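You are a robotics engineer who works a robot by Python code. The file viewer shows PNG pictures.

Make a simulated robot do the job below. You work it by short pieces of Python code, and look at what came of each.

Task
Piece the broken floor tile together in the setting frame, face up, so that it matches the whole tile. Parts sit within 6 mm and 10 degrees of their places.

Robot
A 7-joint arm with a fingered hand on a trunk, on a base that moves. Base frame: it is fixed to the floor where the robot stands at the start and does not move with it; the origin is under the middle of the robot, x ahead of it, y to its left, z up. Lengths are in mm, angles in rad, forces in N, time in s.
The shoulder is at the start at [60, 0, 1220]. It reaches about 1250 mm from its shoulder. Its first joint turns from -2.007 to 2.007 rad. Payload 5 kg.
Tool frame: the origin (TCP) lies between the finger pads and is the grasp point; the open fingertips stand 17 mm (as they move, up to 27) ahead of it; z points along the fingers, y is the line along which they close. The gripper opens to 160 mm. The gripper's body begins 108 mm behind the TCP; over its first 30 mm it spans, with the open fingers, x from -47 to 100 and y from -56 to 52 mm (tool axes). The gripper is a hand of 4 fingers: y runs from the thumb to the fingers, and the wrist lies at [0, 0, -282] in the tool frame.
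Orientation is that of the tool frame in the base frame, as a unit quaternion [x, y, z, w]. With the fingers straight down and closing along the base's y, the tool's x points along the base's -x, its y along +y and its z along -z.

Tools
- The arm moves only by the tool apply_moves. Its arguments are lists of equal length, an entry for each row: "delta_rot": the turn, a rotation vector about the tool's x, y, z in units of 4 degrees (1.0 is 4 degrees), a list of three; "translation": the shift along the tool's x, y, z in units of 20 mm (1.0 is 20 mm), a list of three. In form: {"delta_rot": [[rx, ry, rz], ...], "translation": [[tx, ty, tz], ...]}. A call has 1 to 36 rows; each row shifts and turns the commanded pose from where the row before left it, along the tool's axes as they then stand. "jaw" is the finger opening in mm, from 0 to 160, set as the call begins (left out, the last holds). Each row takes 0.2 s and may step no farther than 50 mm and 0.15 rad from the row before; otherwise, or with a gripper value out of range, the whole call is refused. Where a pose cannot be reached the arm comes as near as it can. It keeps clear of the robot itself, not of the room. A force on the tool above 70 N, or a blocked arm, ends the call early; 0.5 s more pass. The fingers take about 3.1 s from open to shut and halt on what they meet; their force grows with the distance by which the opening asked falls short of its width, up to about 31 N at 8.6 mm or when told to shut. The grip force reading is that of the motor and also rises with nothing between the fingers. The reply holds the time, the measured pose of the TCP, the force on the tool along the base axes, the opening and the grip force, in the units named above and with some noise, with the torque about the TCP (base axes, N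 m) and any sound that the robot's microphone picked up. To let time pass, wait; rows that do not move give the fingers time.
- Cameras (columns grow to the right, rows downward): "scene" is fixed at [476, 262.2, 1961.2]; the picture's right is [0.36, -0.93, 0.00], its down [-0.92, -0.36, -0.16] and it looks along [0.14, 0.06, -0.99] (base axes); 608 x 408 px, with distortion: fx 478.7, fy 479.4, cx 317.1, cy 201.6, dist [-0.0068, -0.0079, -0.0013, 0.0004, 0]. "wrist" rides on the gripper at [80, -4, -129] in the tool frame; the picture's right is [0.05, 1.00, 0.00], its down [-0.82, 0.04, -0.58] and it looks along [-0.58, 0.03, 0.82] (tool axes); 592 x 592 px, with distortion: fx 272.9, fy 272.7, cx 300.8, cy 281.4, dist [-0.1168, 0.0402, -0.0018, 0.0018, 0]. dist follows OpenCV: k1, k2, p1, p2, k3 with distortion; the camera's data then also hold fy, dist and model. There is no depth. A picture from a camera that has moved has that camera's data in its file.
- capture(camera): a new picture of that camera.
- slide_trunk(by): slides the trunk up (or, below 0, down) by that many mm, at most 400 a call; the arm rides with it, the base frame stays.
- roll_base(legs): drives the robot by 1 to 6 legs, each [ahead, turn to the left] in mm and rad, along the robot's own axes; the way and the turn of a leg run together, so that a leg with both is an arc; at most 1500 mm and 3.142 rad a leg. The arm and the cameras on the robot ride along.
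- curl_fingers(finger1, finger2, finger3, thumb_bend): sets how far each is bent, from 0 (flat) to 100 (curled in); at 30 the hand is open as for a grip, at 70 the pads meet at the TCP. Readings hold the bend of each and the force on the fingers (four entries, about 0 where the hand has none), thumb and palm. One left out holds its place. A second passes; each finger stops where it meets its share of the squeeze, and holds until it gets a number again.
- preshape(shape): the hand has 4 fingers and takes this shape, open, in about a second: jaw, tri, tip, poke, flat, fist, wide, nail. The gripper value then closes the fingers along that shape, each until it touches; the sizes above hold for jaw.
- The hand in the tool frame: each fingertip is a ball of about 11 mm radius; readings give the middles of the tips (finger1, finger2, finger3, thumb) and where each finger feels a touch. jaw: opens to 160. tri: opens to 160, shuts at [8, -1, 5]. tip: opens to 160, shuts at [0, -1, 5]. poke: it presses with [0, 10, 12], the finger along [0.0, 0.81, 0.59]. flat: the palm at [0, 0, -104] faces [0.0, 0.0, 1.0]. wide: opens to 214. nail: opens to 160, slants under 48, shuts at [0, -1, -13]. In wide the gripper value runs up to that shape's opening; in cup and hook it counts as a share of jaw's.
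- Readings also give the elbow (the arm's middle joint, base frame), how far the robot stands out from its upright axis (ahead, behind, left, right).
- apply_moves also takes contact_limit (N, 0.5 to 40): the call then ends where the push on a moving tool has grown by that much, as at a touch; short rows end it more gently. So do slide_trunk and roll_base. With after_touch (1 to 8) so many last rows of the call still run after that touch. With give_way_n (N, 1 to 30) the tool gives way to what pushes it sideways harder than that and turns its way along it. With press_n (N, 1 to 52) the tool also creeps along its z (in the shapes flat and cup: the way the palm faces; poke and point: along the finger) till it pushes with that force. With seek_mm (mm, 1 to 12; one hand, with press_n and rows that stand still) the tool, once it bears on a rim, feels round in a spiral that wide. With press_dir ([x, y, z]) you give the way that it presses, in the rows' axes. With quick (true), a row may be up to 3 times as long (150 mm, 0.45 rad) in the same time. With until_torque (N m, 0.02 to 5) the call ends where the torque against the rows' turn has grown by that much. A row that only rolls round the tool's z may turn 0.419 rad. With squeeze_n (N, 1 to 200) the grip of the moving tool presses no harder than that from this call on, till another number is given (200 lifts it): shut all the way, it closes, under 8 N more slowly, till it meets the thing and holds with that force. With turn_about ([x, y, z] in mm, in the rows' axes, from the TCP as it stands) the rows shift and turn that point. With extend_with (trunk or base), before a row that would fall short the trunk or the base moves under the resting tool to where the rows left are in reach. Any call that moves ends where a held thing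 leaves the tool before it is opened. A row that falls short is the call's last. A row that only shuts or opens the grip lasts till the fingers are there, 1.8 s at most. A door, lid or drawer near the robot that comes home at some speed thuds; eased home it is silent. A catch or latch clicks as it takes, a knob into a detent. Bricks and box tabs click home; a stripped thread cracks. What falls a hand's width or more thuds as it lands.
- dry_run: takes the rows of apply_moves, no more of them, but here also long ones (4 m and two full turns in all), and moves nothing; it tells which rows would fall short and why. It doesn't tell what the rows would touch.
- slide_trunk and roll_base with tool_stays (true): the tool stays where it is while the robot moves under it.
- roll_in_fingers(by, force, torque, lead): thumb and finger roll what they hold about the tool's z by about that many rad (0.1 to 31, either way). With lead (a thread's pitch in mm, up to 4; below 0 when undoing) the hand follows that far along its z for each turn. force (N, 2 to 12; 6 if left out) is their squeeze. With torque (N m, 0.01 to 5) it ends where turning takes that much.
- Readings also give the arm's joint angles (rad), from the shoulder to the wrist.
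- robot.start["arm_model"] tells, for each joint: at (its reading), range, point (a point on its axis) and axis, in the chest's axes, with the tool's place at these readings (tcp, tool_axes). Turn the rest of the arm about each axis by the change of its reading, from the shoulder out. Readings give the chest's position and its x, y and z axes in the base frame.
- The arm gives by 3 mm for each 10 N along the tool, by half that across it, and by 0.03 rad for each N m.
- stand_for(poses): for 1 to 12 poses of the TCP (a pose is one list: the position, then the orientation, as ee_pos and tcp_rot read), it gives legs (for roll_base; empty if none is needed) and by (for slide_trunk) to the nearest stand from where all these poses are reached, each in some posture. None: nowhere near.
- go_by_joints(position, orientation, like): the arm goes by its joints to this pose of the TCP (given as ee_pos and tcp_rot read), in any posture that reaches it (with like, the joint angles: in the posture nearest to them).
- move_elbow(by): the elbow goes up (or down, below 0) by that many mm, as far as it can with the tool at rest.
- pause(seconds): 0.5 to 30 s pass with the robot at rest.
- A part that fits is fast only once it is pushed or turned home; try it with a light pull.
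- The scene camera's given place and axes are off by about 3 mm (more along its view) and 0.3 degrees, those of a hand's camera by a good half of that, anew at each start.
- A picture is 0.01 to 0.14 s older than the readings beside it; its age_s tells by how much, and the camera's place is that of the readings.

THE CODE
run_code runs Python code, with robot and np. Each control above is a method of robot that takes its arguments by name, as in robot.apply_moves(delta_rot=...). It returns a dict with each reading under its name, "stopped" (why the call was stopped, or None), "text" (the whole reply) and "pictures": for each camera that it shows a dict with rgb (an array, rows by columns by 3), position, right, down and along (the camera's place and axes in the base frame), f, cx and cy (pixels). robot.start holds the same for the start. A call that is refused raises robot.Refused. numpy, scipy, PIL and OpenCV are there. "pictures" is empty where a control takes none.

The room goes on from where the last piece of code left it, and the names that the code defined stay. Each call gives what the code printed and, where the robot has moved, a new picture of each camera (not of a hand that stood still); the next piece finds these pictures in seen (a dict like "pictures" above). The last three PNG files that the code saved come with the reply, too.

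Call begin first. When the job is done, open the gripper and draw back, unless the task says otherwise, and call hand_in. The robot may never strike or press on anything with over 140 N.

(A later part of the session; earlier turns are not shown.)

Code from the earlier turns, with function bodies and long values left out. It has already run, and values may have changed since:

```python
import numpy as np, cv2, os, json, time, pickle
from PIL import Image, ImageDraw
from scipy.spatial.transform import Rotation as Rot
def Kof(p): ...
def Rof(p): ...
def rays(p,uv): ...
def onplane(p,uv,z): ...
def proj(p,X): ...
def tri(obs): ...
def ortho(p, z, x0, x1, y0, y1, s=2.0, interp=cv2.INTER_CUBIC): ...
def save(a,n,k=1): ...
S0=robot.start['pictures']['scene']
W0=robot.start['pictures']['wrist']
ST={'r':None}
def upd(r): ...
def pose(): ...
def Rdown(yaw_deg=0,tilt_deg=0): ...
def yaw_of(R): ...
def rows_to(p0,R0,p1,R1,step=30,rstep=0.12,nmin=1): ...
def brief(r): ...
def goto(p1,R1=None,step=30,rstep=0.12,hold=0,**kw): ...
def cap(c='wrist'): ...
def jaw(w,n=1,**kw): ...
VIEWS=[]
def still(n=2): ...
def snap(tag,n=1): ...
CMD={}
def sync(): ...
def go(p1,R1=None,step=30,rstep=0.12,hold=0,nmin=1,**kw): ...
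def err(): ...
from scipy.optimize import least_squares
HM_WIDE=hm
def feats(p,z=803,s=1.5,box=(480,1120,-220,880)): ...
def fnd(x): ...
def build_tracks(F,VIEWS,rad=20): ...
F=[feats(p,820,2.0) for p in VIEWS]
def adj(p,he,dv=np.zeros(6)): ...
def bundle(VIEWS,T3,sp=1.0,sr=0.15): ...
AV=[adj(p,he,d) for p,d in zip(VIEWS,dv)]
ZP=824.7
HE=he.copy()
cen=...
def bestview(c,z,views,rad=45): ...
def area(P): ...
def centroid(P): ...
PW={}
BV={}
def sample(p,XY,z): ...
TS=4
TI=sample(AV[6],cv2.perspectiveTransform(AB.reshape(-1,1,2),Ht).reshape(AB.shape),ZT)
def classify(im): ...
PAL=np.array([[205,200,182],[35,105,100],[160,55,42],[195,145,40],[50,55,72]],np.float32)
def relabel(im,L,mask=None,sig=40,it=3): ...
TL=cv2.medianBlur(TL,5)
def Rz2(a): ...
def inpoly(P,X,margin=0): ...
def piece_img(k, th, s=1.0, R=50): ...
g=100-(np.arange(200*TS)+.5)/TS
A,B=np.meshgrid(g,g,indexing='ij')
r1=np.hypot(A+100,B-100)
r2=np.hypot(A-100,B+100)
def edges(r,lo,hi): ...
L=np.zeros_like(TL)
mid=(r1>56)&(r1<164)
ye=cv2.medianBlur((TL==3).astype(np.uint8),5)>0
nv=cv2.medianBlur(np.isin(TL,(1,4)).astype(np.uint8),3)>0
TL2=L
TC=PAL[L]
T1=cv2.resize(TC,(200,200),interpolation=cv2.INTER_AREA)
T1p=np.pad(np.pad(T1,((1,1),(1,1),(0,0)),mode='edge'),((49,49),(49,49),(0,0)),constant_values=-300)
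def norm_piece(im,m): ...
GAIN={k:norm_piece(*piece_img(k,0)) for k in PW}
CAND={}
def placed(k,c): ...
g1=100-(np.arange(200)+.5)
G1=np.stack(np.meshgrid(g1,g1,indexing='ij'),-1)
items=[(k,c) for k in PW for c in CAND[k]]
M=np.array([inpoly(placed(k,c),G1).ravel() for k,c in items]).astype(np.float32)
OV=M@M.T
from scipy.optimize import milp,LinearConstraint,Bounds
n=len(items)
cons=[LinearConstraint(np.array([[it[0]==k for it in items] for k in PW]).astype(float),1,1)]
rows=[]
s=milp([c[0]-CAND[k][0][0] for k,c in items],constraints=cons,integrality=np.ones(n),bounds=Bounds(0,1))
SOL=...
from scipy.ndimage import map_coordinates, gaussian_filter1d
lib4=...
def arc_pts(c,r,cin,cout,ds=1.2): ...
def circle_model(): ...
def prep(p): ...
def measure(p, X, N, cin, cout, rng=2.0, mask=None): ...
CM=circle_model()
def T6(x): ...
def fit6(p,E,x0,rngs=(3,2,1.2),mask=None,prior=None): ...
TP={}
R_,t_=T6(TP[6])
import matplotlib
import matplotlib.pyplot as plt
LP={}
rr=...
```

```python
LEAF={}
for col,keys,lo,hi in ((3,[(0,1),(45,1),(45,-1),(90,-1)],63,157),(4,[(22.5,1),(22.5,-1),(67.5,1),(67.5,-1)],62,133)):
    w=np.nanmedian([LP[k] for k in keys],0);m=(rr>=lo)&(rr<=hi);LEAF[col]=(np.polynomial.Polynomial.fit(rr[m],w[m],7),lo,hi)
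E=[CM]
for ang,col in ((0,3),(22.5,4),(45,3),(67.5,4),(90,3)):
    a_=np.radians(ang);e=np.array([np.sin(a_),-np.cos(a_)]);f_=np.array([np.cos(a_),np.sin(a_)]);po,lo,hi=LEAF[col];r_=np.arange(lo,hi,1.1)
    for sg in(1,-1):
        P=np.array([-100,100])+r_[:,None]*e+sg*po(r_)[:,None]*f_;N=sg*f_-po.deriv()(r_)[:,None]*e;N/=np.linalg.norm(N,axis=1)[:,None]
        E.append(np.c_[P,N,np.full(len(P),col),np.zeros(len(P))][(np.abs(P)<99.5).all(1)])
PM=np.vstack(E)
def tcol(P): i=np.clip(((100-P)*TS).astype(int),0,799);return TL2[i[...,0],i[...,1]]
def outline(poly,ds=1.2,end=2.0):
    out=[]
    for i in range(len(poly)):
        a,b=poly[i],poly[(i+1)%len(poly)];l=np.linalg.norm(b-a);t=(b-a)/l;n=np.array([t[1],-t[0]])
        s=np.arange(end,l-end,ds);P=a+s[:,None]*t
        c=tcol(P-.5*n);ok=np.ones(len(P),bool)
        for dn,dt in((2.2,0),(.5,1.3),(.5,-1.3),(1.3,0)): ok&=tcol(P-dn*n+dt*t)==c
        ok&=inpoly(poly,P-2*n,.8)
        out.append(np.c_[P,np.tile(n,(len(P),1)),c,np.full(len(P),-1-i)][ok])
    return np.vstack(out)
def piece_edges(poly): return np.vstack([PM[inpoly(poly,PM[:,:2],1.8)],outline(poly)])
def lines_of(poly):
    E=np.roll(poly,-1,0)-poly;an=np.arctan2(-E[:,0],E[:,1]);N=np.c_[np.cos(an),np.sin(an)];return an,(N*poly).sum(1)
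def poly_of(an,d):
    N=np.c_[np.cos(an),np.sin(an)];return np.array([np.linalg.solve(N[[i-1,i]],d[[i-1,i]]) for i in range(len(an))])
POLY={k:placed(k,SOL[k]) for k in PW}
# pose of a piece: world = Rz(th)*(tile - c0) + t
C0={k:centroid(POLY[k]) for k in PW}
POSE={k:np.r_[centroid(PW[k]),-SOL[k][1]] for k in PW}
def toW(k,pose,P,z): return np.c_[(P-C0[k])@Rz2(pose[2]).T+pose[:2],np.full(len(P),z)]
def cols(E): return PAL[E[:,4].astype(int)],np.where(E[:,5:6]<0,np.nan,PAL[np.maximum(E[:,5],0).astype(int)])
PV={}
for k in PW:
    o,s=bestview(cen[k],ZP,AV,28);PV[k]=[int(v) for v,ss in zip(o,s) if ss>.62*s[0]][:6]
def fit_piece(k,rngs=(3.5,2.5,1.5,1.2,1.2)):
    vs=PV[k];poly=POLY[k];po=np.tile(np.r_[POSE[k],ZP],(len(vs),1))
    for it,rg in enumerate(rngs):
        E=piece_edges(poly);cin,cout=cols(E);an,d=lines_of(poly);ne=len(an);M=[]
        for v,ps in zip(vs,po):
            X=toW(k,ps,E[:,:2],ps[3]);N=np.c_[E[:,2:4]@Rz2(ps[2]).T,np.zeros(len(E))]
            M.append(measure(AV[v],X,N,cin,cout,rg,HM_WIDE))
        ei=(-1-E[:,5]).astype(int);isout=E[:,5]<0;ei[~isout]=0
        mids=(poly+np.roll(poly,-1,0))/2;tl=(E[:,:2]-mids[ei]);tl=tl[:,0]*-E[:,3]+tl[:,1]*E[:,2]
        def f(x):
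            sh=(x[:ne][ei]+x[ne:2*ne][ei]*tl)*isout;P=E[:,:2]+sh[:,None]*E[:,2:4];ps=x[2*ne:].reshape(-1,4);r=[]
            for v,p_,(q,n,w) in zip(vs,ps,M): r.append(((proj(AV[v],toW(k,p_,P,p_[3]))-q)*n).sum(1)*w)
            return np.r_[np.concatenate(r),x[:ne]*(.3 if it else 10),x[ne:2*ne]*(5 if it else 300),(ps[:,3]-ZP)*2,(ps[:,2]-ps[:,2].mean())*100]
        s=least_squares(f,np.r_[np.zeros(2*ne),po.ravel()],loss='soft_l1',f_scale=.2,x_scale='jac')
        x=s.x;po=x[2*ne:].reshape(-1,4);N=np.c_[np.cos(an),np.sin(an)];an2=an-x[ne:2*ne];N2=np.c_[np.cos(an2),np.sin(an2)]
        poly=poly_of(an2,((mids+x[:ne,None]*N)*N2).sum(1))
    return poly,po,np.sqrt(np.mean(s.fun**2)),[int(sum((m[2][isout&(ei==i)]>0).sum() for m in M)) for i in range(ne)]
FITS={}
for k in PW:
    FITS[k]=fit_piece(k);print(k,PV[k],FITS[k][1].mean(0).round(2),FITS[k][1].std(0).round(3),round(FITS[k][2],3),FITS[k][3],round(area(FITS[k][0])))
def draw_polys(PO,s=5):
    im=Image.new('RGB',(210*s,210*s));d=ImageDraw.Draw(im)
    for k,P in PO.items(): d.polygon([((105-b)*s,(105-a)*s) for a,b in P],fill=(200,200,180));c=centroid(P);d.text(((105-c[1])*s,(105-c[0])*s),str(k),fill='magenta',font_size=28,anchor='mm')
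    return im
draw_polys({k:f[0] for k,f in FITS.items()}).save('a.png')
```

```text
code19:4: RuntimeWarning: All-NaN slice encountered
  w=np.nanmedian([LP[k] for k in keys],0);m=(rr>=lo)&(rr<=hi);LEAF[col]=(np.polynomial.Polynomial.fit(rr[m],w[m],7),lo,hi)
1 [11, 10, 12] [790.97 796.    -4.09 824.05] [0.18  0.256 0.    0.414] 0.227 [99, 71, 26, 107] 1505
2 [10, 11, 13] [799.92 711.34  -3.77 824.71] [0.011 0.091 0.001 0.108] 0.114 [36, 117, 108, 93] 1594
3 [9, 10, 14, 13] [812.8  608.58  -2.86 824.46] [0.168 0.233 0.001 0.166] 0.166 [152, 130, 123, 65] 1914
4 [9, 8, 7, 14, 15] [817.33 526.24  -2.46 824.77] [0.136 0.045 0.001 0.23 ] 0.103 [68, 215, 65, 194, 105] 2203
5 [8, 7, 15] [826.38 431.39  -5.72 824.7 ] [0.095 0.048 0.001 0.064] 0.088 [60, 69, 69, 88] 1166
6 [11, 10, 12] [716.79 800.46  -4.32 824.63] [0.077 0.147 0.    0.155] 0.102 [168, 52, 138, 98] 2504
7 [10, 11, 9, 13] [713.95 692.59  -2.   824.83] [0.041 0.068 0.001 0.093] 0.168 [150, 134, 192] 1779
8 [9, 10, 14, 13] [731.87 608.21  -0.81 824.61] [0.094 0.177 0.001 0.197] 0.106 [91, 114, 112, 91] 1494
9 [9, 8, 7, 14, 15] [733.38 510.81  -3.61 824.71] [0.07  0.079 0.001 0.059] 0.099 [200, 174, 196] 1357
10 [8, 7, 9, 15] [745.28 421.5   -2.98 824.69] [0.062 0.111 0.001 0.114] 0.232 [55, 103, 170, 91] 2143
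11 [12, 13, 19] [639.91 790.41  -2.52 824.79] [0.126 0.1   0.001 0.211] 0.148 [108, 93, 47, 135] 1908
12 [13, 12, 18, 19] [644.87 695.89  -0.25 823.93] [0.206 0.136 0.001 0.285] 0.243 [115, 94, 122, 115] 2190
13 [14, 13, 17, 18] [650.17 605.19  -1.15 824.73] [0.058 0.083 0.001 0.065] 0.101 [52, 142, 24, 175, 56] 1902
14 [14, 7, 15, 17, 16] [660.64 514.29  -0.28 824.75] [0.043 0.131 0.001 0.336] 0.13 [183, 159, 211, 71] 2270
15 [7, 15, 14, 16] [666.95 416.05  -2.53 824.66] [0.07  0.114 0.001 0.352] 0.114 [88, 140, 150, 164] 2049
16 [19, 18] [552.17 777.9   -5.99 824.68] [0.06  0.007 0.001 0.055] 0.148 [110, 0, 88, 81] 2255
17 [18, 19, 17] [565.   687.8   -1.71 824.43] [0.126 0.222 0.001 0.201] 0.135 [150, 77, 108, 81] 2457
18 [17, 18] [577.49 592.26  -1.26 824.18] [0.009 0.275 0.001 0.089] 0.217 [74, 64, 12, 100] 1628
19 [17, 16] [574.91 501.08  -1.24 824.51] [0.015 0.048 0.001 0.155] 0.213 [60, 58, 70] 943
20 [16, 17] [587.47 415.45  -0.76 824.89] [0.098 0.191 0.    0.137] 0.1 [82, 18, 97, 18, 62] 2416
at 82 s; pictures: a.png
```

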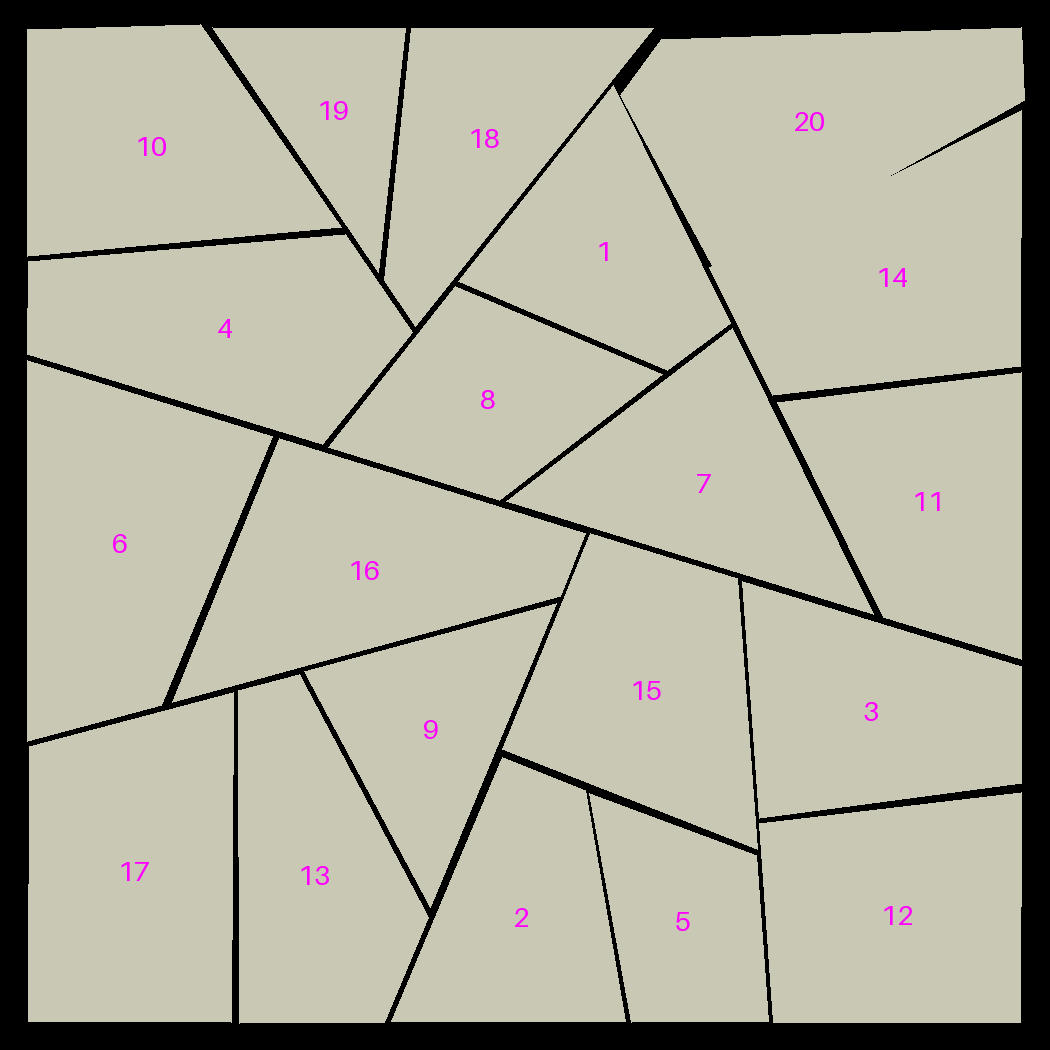

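```python
# refine pattern offsets by group from whole-tile views
E=CM;X0=np.c_[E[:,:2],np.zeros(len(E))];N0=np.c_[E[:,2:4],np.zeros(len(E))];cin,cout=cols(E)
R_,t_=T6(TP[6]);q,n,w=measure(AV[6],X0@R_.T+t_,N0@R_.T,cin,cout,1.5);u=proj(AV[6],X0@R_.T+t_);un=proj(AV[6],(X0+N0)@R_.T+t_)-u
off=((q-u)*n).sum(1)/(un*n).sum(1);rA=np.hypot(E[:,0]+100,E[:,1]-100);rB=np.hypot(E[:,0]-100,E[:,1]+100)
for r0 in (26,38,54,166,176,184,200): m=(abs(rA-r0)<1e-6)&(w>0);print(r0,off[m].mean().round(2),off[m].std().round(2),end=' | ')
for r0 in (18,40,54,66): m=(abs(rB-r0)<1e-6)&(w>0);print(r0,off[m].mean().round(2),off[m].std().round(2),end=' | ')
m=(rA>187)&(rA<197)&(w>0);er=np.c_[E[:,0]+100,E[:,1]-100]/rA[:,None];print('dots',np.linalg.lstsq(np.c_[np.ones(len(E)),(E[:,2:4]*er).sum(1),E[:,2]*er[:,1]-E[:,3]*er[:,0]][m],off[m],rcond=None)[0].round(2))
# cut model
PF={k:FITS[k][0] for k in PW}
edges=[]
for k,P in PF.items():
    an,d=lines_of(P)
    for i in range(len(P)): edges.append(dict(k=k,i=i,an=an[i],d=d[i],a=P[i],b=P[(i+1)%len(P)],n=FITS[k][3][i]))
LN=[[0,100.],[np.pi/2,100.],[np.pi,100.],[-np.pi/2,100.]]
for e in sorted(edges,key=lambda e:-np.linalg.norm(e['a']-e['b'])):
    best=None
    for j,(an,d) in enumerate(LN):
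        N=np.array([np.cos(an),np.sin(an)]);c=np.cos(e['an']-an);ds=max(abs(e['a']@N-d),abs(e['b']@N-d))
        if abs(c)>np.cos(np.radians(6)) and ds<3.4 and(best is None or ds<best[0]):best=(ds,j,np.sign(c))
    if best is None: LN.append([e['an'],e['d']+.6]);best=(0,len(LN)-1,1)
    e['l'],e['s']=best[1:]
print(len(LN),[[e['k'] for e in edges if e['l']==j] for j in range(len(LN))])
ks=list(PW);nl=len(LN)-4
def unpack(x): return np.vstack([np.array(LN[:4]),x[:2*nl].reshape(-1,2)]),x[2*nl],x[2*nl+1],x[2*nl+2:].reshape(-1,3)
def f(x):
    L,ins,ins0,dp=unpack(x);r=[]
    for e in edges:
        p_=dp[ks.index(e['k'])];c=C0[e['k']];an,d=L[e['l']];N=np.array([np.cos(an),np.sin(an)])
        for v in(e['a'],e['b']): r.append((e['s']*(((v-c)@Rz2(p_[2]).T+c+p_[:2])@N-d)+(ins0 if e['l']<4 else ins))*np.sqrt((e['n']+3)/100))
    wt=np.array([[.03,.03,1] if k in(10,20,12,3,19,15,17,14) else [.3,.3,10] for k in ks])
    return np.r_[r,(dp*wt).ravel()]
s=least_squares(f,np.r_[np.array(LN[4:]).ravel(),.6,.6,np.zeros(60)],loss='soft_l1',f_scale=.1)
L,ins,ins0,dp=unpack(s.x);print('inset',ins,ins0,'rms',s.fun[:2*len(edges)].std(),np.abs(s.fun[:2*len(edges)]).max());print(np.c_[ks,dp[:,:2],np.degrees(dp[:,2])].round(2))
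def model_poly(k,ins,ins0):
    es=sorted([e for e in edges if e['k']==k],key=lambda e:e['i'])
    return poly_of(np.array([L[e['l'],0]+(e['s']<0)*np.pi for e in es]),np.array([e['s']*L[e['l'],1]-(ins0 if e['l']<4 else ins) for e in es]))
POLY2={k:model_poly(k,ins,ins0) for k in ks}
draw_polys(POLY2).save('a.png')
```

```text
26 -0.04 0.05 | 38 0.07 0.05 | 54 -0.08 0.05 | 166 0.08 0.07 | 176 -0.13 0.09 | 184 0.22 0.1 | 200 -0.12 0.15 | 18 -0.03 0.1 | 40 -0.18 0.07 | 54 0.06 0.11 | 66 0.05 0.1 | dots [-0.29 -0.12 -0.02]
23 [[10, 18, 19, 20], [4, 6, 10, 17], [2, 5, 12, 13, 17], [3, 11, 12, 14, 20], [6, 9, 13, 16, 17], [3, 4, 6, 7, 8, 11, 15, 16], [1, 4, 8, 18, 20], [14, 20], [13, 17], [2, 9, 13, 15, 16], [1, 7, 11, 14, 20], [4, 10], [4, 10, 18, 19], [6, 16], [1, 7, 8], [9, 13], [2, 5, 15], [3, 5, 12, 15], [3, 12], [18, 19], [11, 14], [2, 5], [1, 8]]
inset 0.6466803892407474 0.5145227973169151 rms 0.08059773599881544 0.4918050473909364
[[ 1.   -0.04 -0.32 -0.02]
 [ 2.   -0.05  0.27  0.33]
 [ 3.   -0.15 -0.21 -0.19]
 [ 4.   -0.02  0.09 -0.06]
 [ 5.   -0.04 -0.07 -0.22]
 [ 6.   -0.03 -0.04  0.03]
 [ 7.   -0.12 -0.39  0.06]
 [ 8.   -0.01 -0.14 -0.24]
 [ 9.   -0.11  0.11  0.1 ]
 [10.    0.14 -0.04 -0.3 ]
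 [11.   -0.1  -0.12 -0.04]
 [12.   -0.04 -0.27  0.07]
 [13.    0.05  0.27  0.  ]
 [14.   -0.08 -0.38  0.28]
 [15.   -0.23  0.04 -0.12]
 [16.    0.11  0.19  0.01]
 [17.   -0.14  0.26  0.31]
 [18.    0.1   0.03  0.12]
 [19.    0.09  0.16  0.29]
 [20.    1.41  0.42 -2.06]]
at 82 s; pictures: a.png
```

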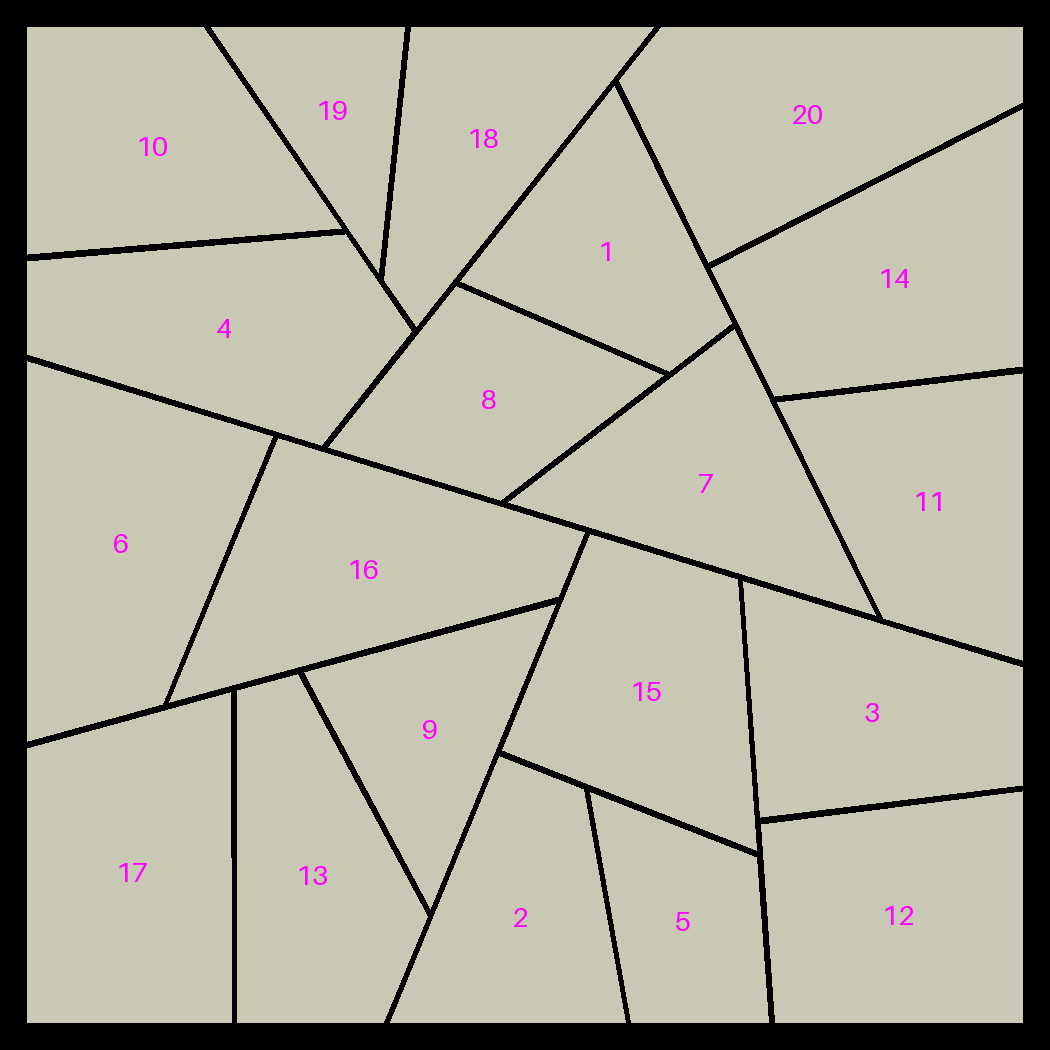

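```python
POLY=POLY2
for i,k in enumerate(ks):
    old=FITS[k][1].mean(0);cn=centroid(POLY[k]);p_=dp[i]
    # tile point cn corresponds to old-model point:
    po=(cn-C0[k]-p_[:2])@Rz2(p_[2])+C0[k]
    POSE[k]=np.r_[toW(k,old,po[None],0)[0,:2],old[2]-p_[2]];C0[k]=cn
pickle.dump((POLY,POSE,C0,PM,TL2,HE),open('model.pkl','wb'))
print('box',tri([(S0,np.array([993,238])/3-.33),(adj(W0,HE),np.array([180+295/5,250+845/5]))]))
r=go([640,500,950],Rdown(0),hold=2);pb=snap('box')
n0=len(VIEWS)
for P,yw in [([700,200,950],0),([730,-20,930],0),([660,-20,920],0),([735,-30,920],-90),([735,-60,900],-90),([730,-20,930],-180),([700,-20,900],-180),([735,0,920],-260)]:
    y0=yaw_of(CMD['R'])
    r=go(P,Rdown(yw),hold=3);p=snap('f1',2);print(P,yw,err(),r['force'],r['stopped'],r['joint angles'])
    if r['stopped']: break
save(np.vstack([np.hstack([v['rgb'][:440] for v in VIEWS[n0-1+3*k:n0+2+3*k]]) for k in range(3)]),'a.png')
```

```text
box (array([924.30894917, 409.32568118, 879.30685065]), [array([-2.61, -2.33]), array([-3.  , -1.36])])
[700, 200, 950] 0 (array([2.4, 2.7, 0.9]), array([ 0.46,  0.  , -0.11])) [0.4, 0.7, 0.1] None [0.25, 0.496, 0.017, 2.234, -0.01, 0.414, -1.77]
[730, -20, 930] 0 (array([0.4, 1.3, 0.7]), array([ 0.46,  0.  , -0.11])) [-0.6, -0.3, 0.2] None [0.618, 0.66, 0.04, 1.951, -0.042, 0.534, -2.096]
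[660, -20, 920] 0 (array([ 0.4,  2.3, -0.3]), array([ 0.34,  0.  , -0.11])) [0.6, 0.5, -0.2] None [0.679, 0.614, 0.033, 2.101, -0.037, 0.428, -2.162]
[735, -30, 920] -90 (array([-0.3,  1. , -0.1]), array([ 0.32,  0.  , -0.32])) [0.8, 1.1, -0.1] None [0.316, 0.723, -0.358, 1.925, 0.449, 0.574, -0.946]
[735, -60, 900] -90 (array([-1.6,  1.5, -1.8]), array([ 0.32,  0.  , -0.4 ])) [0.3, -0.3, -0.3] None [0.377, 0.773, -0.337, 1.88, 0.454, 0.567, -0.984]
[730, -20, 930] -180 (array([-1.6,  2.5, -0.8]), array([ 0.11,  0.23, -0.23])) [0.2, -0.4, 0.1] None [0.01, 0.817, -0.747, 1.953, 0.848, 0.724, 0.316]
[700, -20, 900] -180 (array([-0.8,  2. ,  0.7]), array([ 0.11,  0.23, -0.23])) [-0.5, -0.3, 0.6] None [0.061, 0.82, -0.693, 2.019, 0.901, 0.642, 0.23]
[735, 0, 920] -260 (array([-0.2,  1.9, -1.1]), array([ 0.26, -0.22, -0.34])) [-0.1, 0.2, 0.4] None [-0.169, 0.96, -0.967, 1.97, 1.101, 0.864, 1.567]
at 105 s; pictures: scene, wrist, a.png
```

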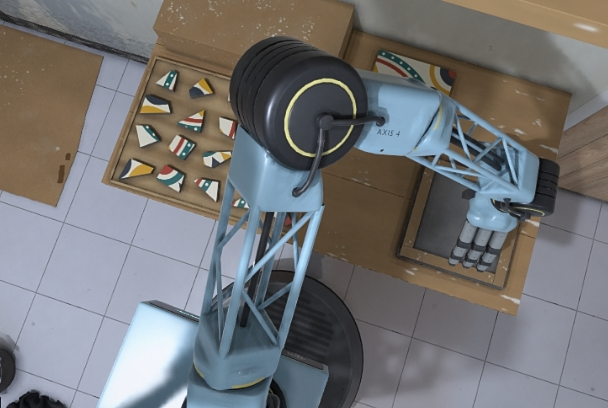

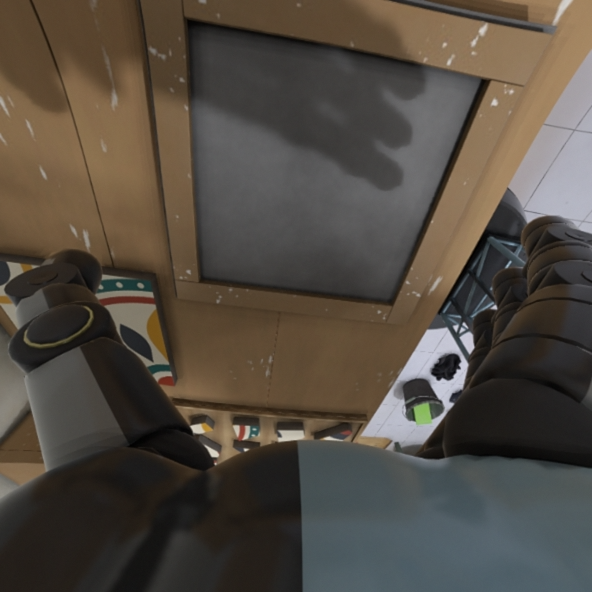

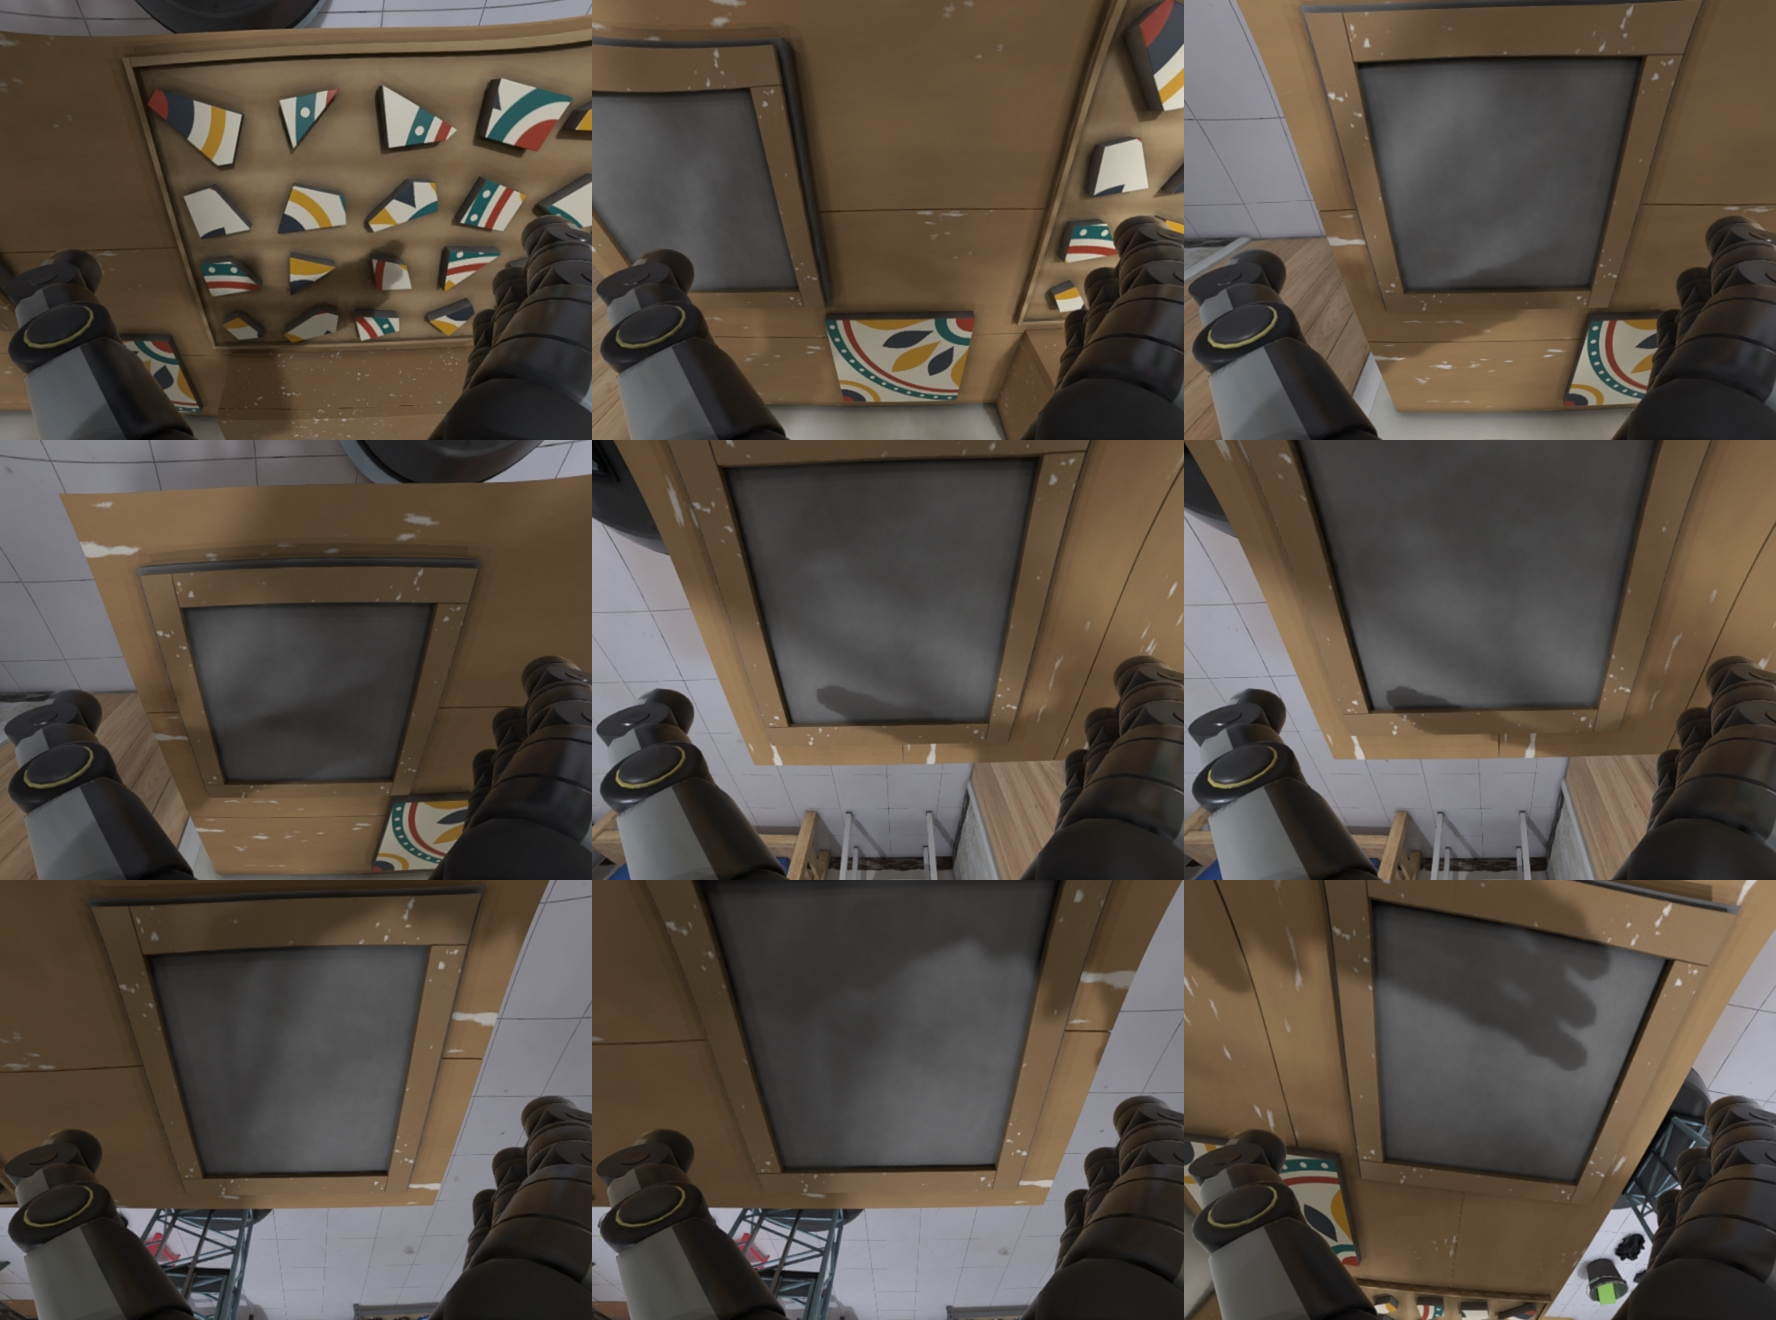

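```python
print(ST['r']['elbow'])
r=go([735,0,920],Rdown(-130));r=go([735,0,920],Rdown(-20),hold=1);print(r['elbow'],r['joint angles'])
pickle.dump(VIEWS,open('views.pkl','wb'))
F=F[:20]+[feats(p,826,2.0) for p in VIEWS[20:]];T3=build_tracks(F,VIEWS);print(len(T3))
he,dv,Xs=bundle(VIEWS,T3,.7,.1);print(he.round(2),dv.std(0).round(2));print(dv[20:].round(2))
AV2=[adj(p,he,d) for p,d in zip(VIEWS,dv)]
for nm,m in dict(tray=(Xs[:,1]>370)&(Xs[:,0]<860),tile=(Xs[:,0]>870)&(Xs[:,1]>110)&(Xs[:,1]<320),frame=(Xs[:,0]<860)&(Xs[:,1]<110)).items():
    h=np.histogram(Xs[m,2],bins=np.arange(790,840,.5)); print(nm,[(float(b),int(c)) for c,b in zip(*h) if c>5])
m=(Xs[:,0]<860)&(Xs[:,1]<110)&(abs(Xs[:,2]-831)<3);ZR=np.median(Xs[m,2]);print(ZR)
save(np.vstack([np.hstack([ortho(AV2[v],ZR,590,870,-165,115,3) for v in vv]) for vv in ((22,24),(26,28))]),'a.png')
```

```text
[637.3, 351.8, 1487.9]
[515.2, 143.4, 1583.7] [0.508, 0.668, -0.058, 1.972, 0.079, 0.504, -1.813]
923
rms 0.3541886554621825 43
[-0.53  1.22  0.86 -0.15 -0.11  0.09] [0.49 0.69 0.61 0.05 0.06 0.05]
[[ 0.57  0.81 -0.2   0.01 -0.02 -0.02]
 [-0.23 -1.3  -0.23 -0.02  0.02 -0.07]
 [-0.24 -0.63 -0.35  0.   -0.09  0.06]
 [ 0.07 -0.16 -1.19 -0.01  0.07 -0.  ]
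 [ 0.48 -0.54  1.26 -0.02  0.02 -0.05]
 [-0.48  0.24 -0.36  0.09  0.02 -0.05]
 [ 0.33 -0.22  0.25 -0.1  -0.02  0.01]
 [ 0.26 -0.22  0.14 -0.01  0.    0.01]
 [ 0.21 -0.01  0.3   0.02  0.04 -0.04]]
tray [(822.0, 15), (823.0, 14), (823.5, 16), (824.0, 53), (824.5, 94), (825.0, 44), (825.5, 23), (826.0, 16), (826.5, 6)]
tile [(816.5, 16), (817.0, 34)]
frame [(800.5, 9), (801.0, 12), (801.5, 7), (830.0, 16), (830.5, 76), (831.0, 99), (831.5, 13)]
831.0303448775345
at 113 s; pictures: scene, wrist, a.png
```

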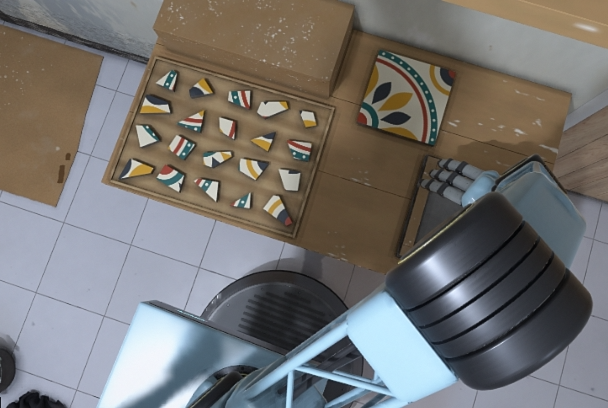

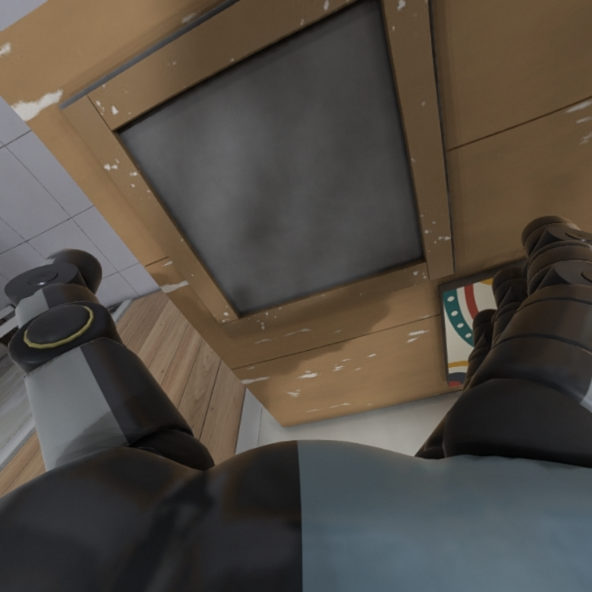

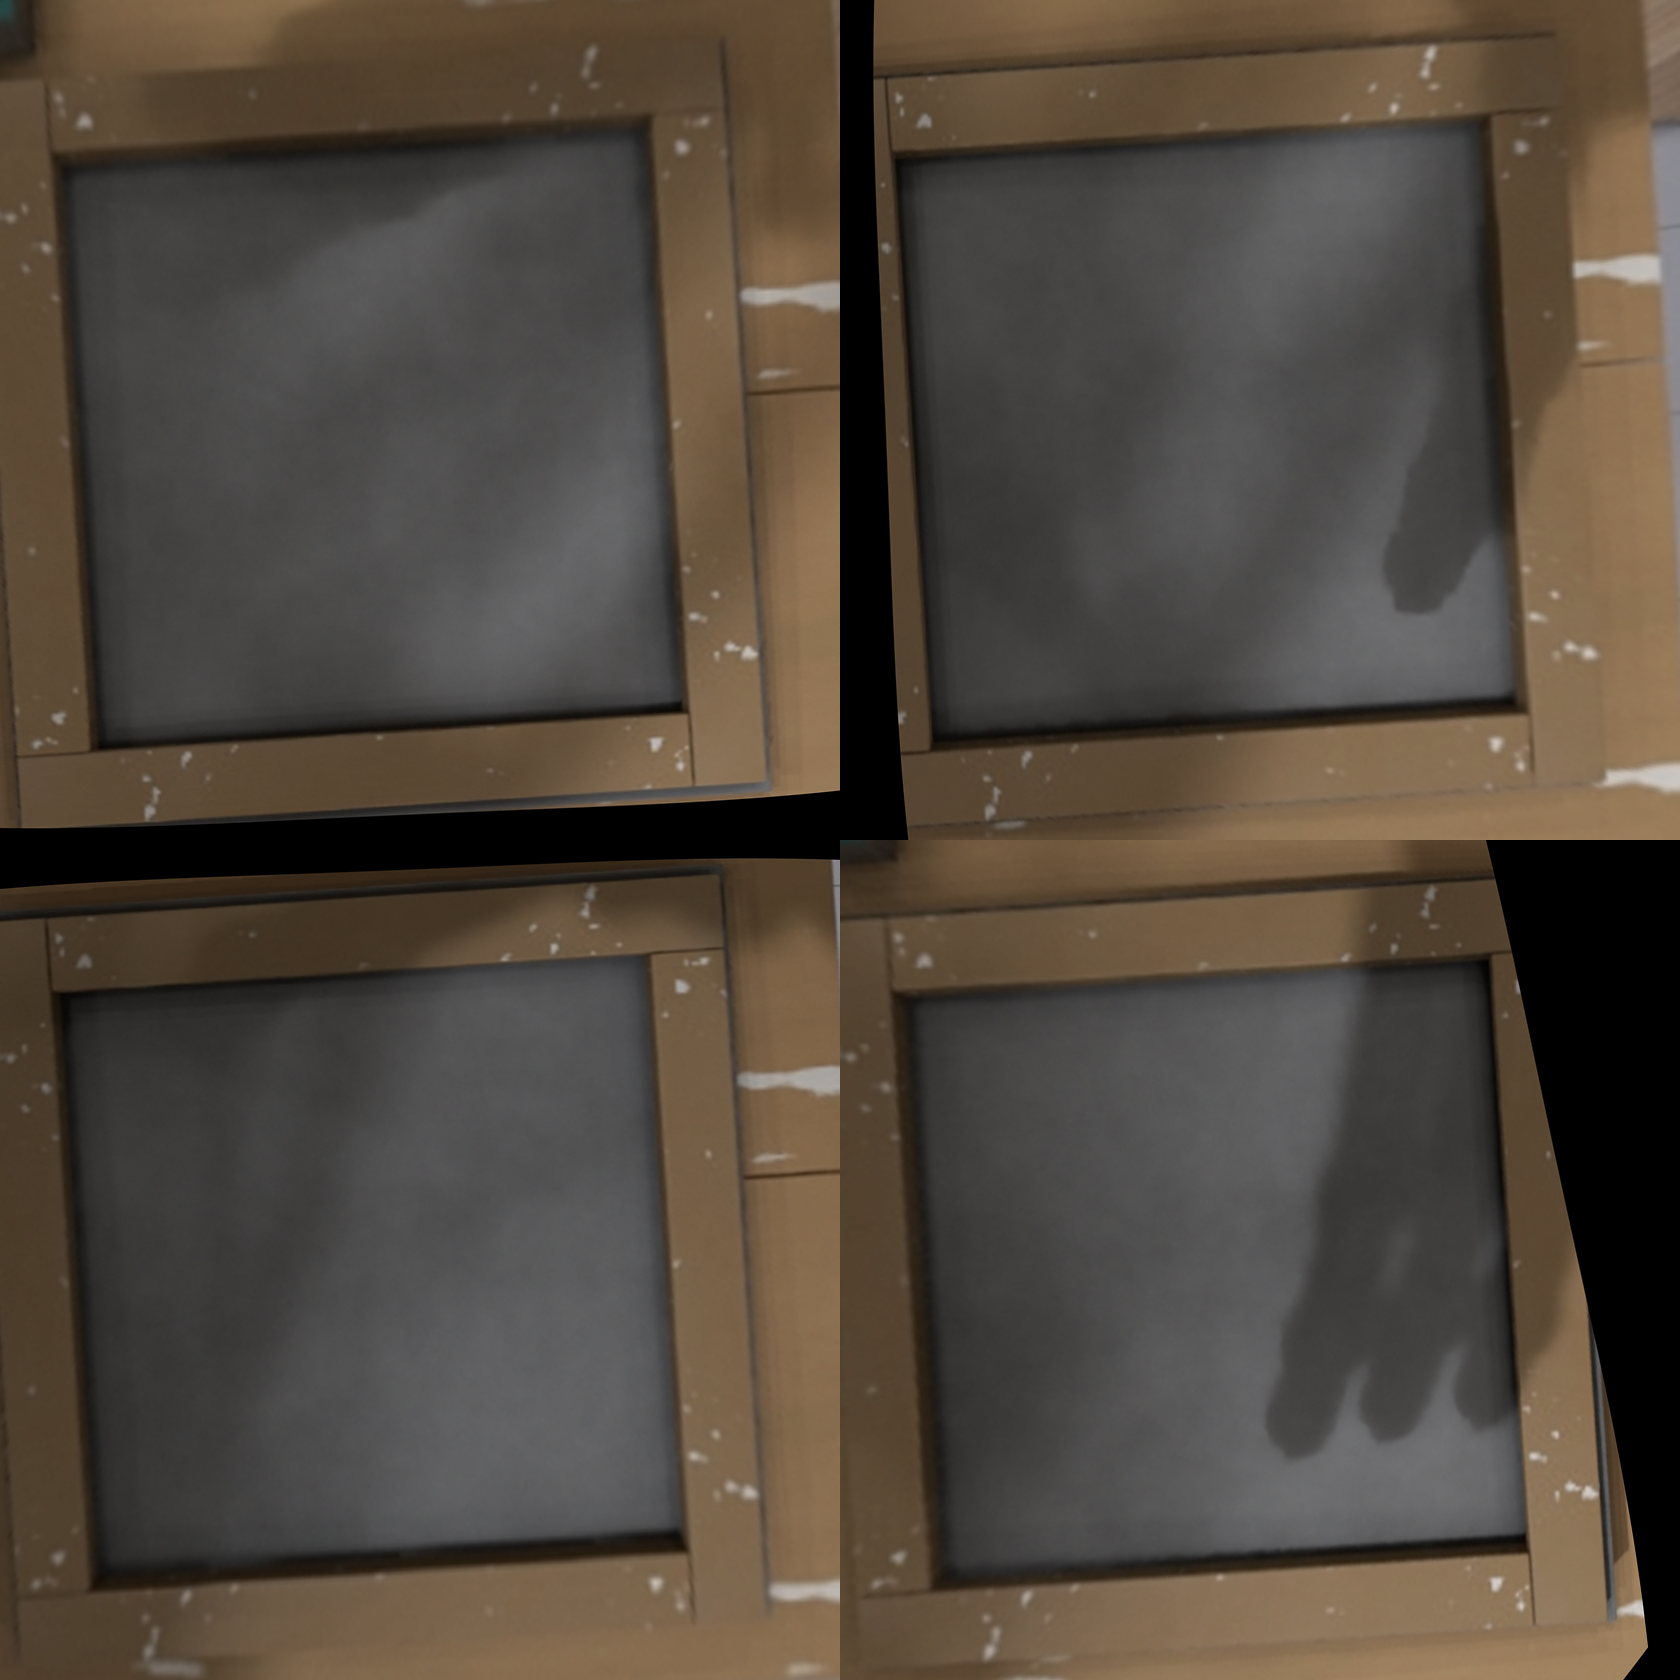

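```python
HE=he.copy();AV=AV2;ZP=824.7
FV=[1,2,3,4,22,23,24,25,26,27,28]
cs=np.array([(53,154),(651,115),(689,713),(91,750)],float);FW=np.c_[870-cs[:,1]/3,115-cs[:,0]/3]
FR=np.r_[FW.mean(0),np.radians(3.65)];print(FR)
def f2w(P,z): P=np.asarray(P,float).reshape(-1,2);return np.c_[P@Rz2(FR[2]).T+FR[:2],np.full(len(P),z)]
def w2f(X): return (np.asarray(X,float)[...,:2]-FR[:2])@Rz2(FR[2])
def fortho(p,z,R=130,s=4,c=(0,0)):
    g=R-(np.arange(int(2*R*s))+.5)/s;G=np.stack(np.meshgrid(g+c[0],g+c[1],indexing='ij'),-1)
    return sample(p,f2w(G.reshape(-1,2),0)[:,:2].reshape(G.shape),z)
# edge profiles of the rim per side and view
for side,N in enumerate(([1,0],[0,1],[-1,0],[0,-1])):
    N=np.array(N,float);T=np.array([-N[1],N[0]]);out=[]
    for v in FV:
        res=[]
        for seg in((-90,-30),(30,90)):
            ss=np.arange(92,104,.1);tt=np.arange(*seg,1.);P=ss[None,:,None]*N+tt[:,None,None]*T
            uv=proj(AV[v],f2w(P,ZR))
            if uv.min()<3 or uv.max()>588 or HM_WIDE[uv[:,1].astype(int),uv[:,0].astype(int)].any(): res.append(np.nan);continue
            pr=sample(AV[v],f2w(P,0)[:,:2].reshape(P.shape),ZR).astype(float).mean(0)[:,0]
            gg=gaussian_filter1d(pr,2,order=1);gg[ss<98]=0;res.append(ss[gg.argmax()])
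        out.append(res)
    print(side,np.array(out).T.round(1),np.nanmedian(out,0))
acc=[]
for v in FV:
    q=dict(AV[v]);o=fortho(q,ZR).astype(float);q['rgb']=np.repeat(((1-HM_WIDE)*255)[...,None],3,2);m=cv2.erode(fortho(q,ZR)[...,0],np.ones((9,9)))>250
    gray=o[...,2];bg=cv2.medianBlur(gray.astype(np.uint8),41).astype(float)+5;d=(gray+5)/bg-1;d[~m]=np.nan;acc.append(d)
SPK=np.nanmedian(acc,0)
save(np.clip(128+np.nan_to_num(SPK)*100,0,255),'a.png')
```

```text
[725.66666667  -8.66666667   0.06370452]
0 [[100.7 100.5 100.5 100.6 100.5 100.2 100.5 100.7 100.8   nan 100.6]
 [100.6 100.4 100.4 100.3 100.6 100.2 100.5   nan 100.4   nan 100.7]] [100.55 100.4 ]
1 [[100.5 100.7   nan 100.4 100.7 100.7  99.5   nan 100.6 100.5 100.7]
 [  nan 100.3   nan 100.  100.2 100.2 100.3   nan 100.4 100.4 100.4]] [100.6 100.3]
2 [[  nan  98.9   nan 100.1  99.7 100.2 100.    nan 100.  100.1 100. ]
 [  nan 100.   99.8   nan  99.7 100.1  99.9  99.8  99.6  99.9  99.8]] [100.   99.8]
3 [[  nan  99.8  99.8   nan  99.9  99.9  99.7 100.1  99.9  99.9 100.1]
 [ 99.8  99.8  99.4  99.7  99.9  99.9  99.6  99.7  99.7  99.7  99. ]] [99.9 99.7]
at 113 s; pictures: a.png
```

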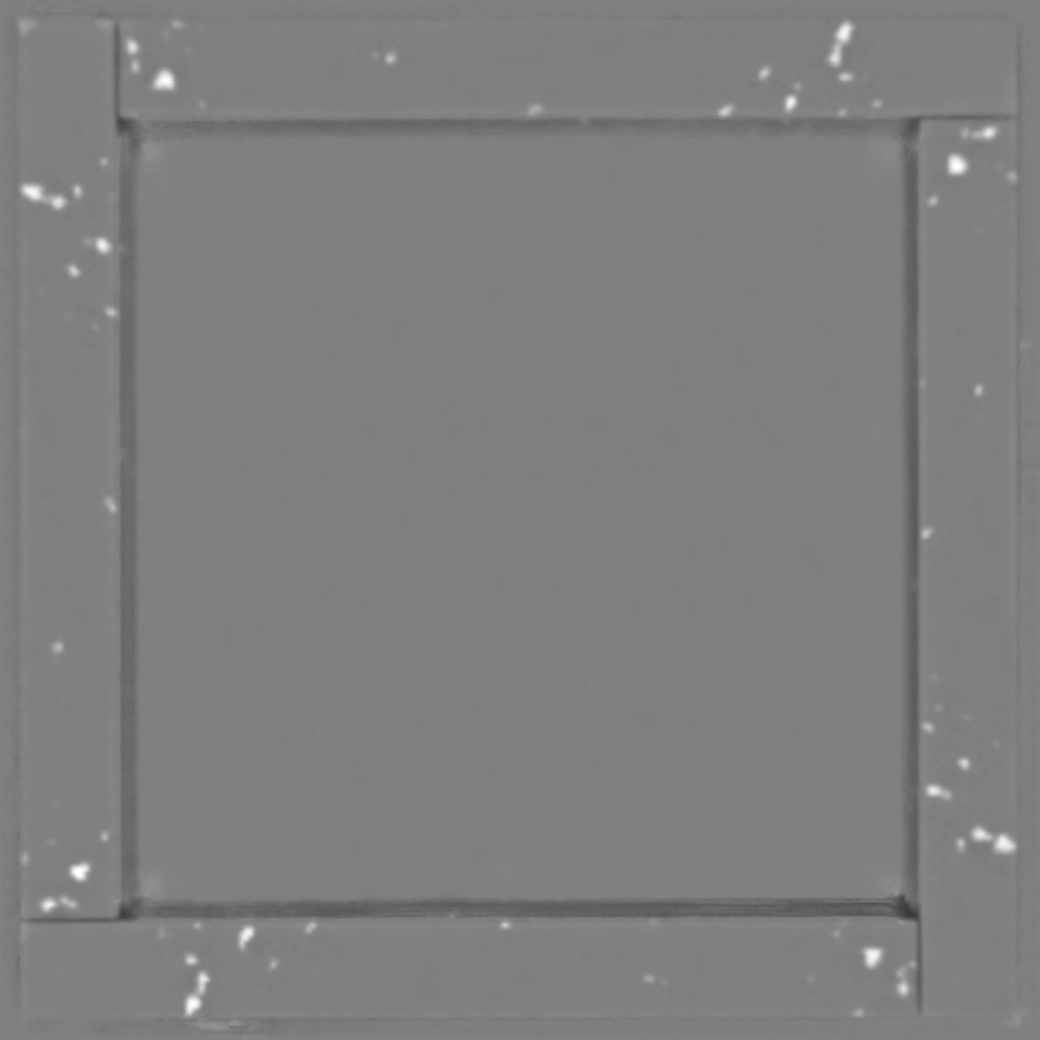

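```python
FR[:2]+=Rz2(FR[2])@np.array([.3,.33]);FR[2]+=np.radians(.1)
acc=[]
for v in FV:
    q=dict(AV[v]);o=fortho(q,ZR).astype(float);q['rgb']=np.repeat(((1-HM_WIDE)*255)[...,None],3,2);m=cv2.erode(fortho(q,ZR)[...,0],np.ones((9,9)))>250
    gray=o[...,2];bg=cv2.medianBlur(gray.astype(np.uint8),41).astype(float)+5;d=(gray+5)/bg-1;d[~m]=np.nan;acc.append(d)
SPK=np.nan_to_num(np.nanmedian(acc,0)).astype(np.float32)
CAMT=np.array([80,-4,-129.]);
# nominal camera-in-tool from the readings
Ms=[];ts=[]
for p in VIEWS:
    Rt=Rot.from_quat(p['q']);Ms.append(Rt.inv()*Rot.from_matrix(Rof(p)));ts.append(Rt.inv().apply(p['position']-p['ee']))
RCT=Rot.concatenate(Ms).mean();TCT=np.mean(ts,0);print(TCT,np.std(ts,0),RCT.as_matrix().round(4),np.degrees(np.std([(RCT.inv()*m).as_rotvec() for m in Ms],0)))
ts2=[Rot.from_quat(p['q']).inv().apply(p['position']-p['ee']) for p in AV];print(np.mean(ts2,0),np.std(ts2,0))
r=upd(robot.preshape(shape='tip'));r=jaw(30,2)
r=go([725,-8,860],Rdown(0),hold=2);print(brief(r),err())
r=go([725,-8,832],step=1.5,contact_limit=2);print(r['text'])
r=upd(robot.pause(seconds=1));print(r['text']);p=snap('touch');print(p['position'])
```

```text
[  80.33575183   -4.09656383 -128.32429612] [0.74766115 0.91912956 0.85308271] [[ 0.0511 -0.8154 -0.5767]
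 [ 0.9987  0.0423  0.0287]
 [ 0.001  -0.5774  0.8165]] [0.08045826 0.08982262 0.06789872]
[  78.8145721    -4.55446043 -128.32539988] [0.52135456 0.59509524 0.67206506]
t117.9 pos [724.0, -7.1, 857.8] yaw -0.2 F [0.1, -0.5, -0.3] open 30.5 gf 0.1 stop None (array([-1. ,  0.9, -2.2]), array([ 0.34, -0.11, -0.23]))
time_s: 121.3
ee_pos: [723.0, -5.7, 842.6]
tcp_rot: [0.003, 1.0, 0.002, 0.002]
force: [0.2, 0.7, 0.7]
wrist_torque: [-0.01, 0.03, 0.02]
opening: 30.3
gripper_force: 0.0
shape: tip
bend: [2.0, 63.0, 1.0, 62.0]
finger forces: [0.1, 0.1, 0.0, 0.0, 1.0, 0.0]
fingertips: [[29.9, 123.5, -12.7], [0.5, 24.5, 6.0], [-29.5, 124.7, -14.8], [-0.5, -27.5, 3.4]]
touch: [-, -, -, [2.8, -30.5, 19.2]]
joint angles: [0.595, 0.801, 0.026, 1.963, -0.035, 0.377, -2.087]
elbow: [542.7, 98.8, 1539.8]
joints allow a turn about the tool's z of: [6.109, -1.92]
trunk travel left (down, up): [-575.0, 415.0]
robot x, y, heading: [148.5, 302.9, 0.022]
stands out: [630.0, 310.0, 350.0, 405.0]
chest position: [154.3, 304.1, 1218.9]
chest axes: [[0.9997, 0.0225, -0.0001], [-0.0225, 0.9997, 0.0001], [0.0001, -0.0001, 1.0]]
stopped in row 14: the force on the tool changed by as much as was asked; the commanded pose now lies on the row's line, as far along as the tool got
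time_s: 122.3
ee_pos: [722.9, -5.5, 842.8]
tcp_rot: [0.003, 1.0, 0.002, 0.002]
force: [-0.8, 0.7, 1.6]
mean force: [0.09, 0.46, 2.09]
wrist_torque: [-0.04, 0.02, 0.01]
opening: 30.2
gripper_force: 0.0
shape: tip
bend: [2.0, 63.0, 1.0, 62.0]
finger forces: [0.0, 0.0, 0.0, 0.0, 1.5, 0.1]
fingertips: [[29.9, 123.5, -12.7], [0.5, 24.5, 6.0], [-29.5, 124.7, -14.8], [-0.3, -28.6, 3.9]]
touch: [-, -, -, [2.7, -30.5, 18.6]]
joint angles: [0.595, 0.801, 0.026, 1.963, -0.035, 0.377, -2.087]
elbow: [542.7, 98.8, 1539.8]
trunk travel left (down, up): [-575.0, 415.0]
robot x, y, heading: [148.5, 302.9, 0.022]
stands out: [630.0, 310.0, 350.0, 405.0]
chest position: [154.3, 304.1, 1218.9]
chest axes: [[0.9997, 0.0225, -0.0001], [-0.0225, 0.9997, 0.0], [0.0001, 0.0, 1.0]]
[643.3 -10.4 969.7]
at 122 s; pictures: scene, wrist
```

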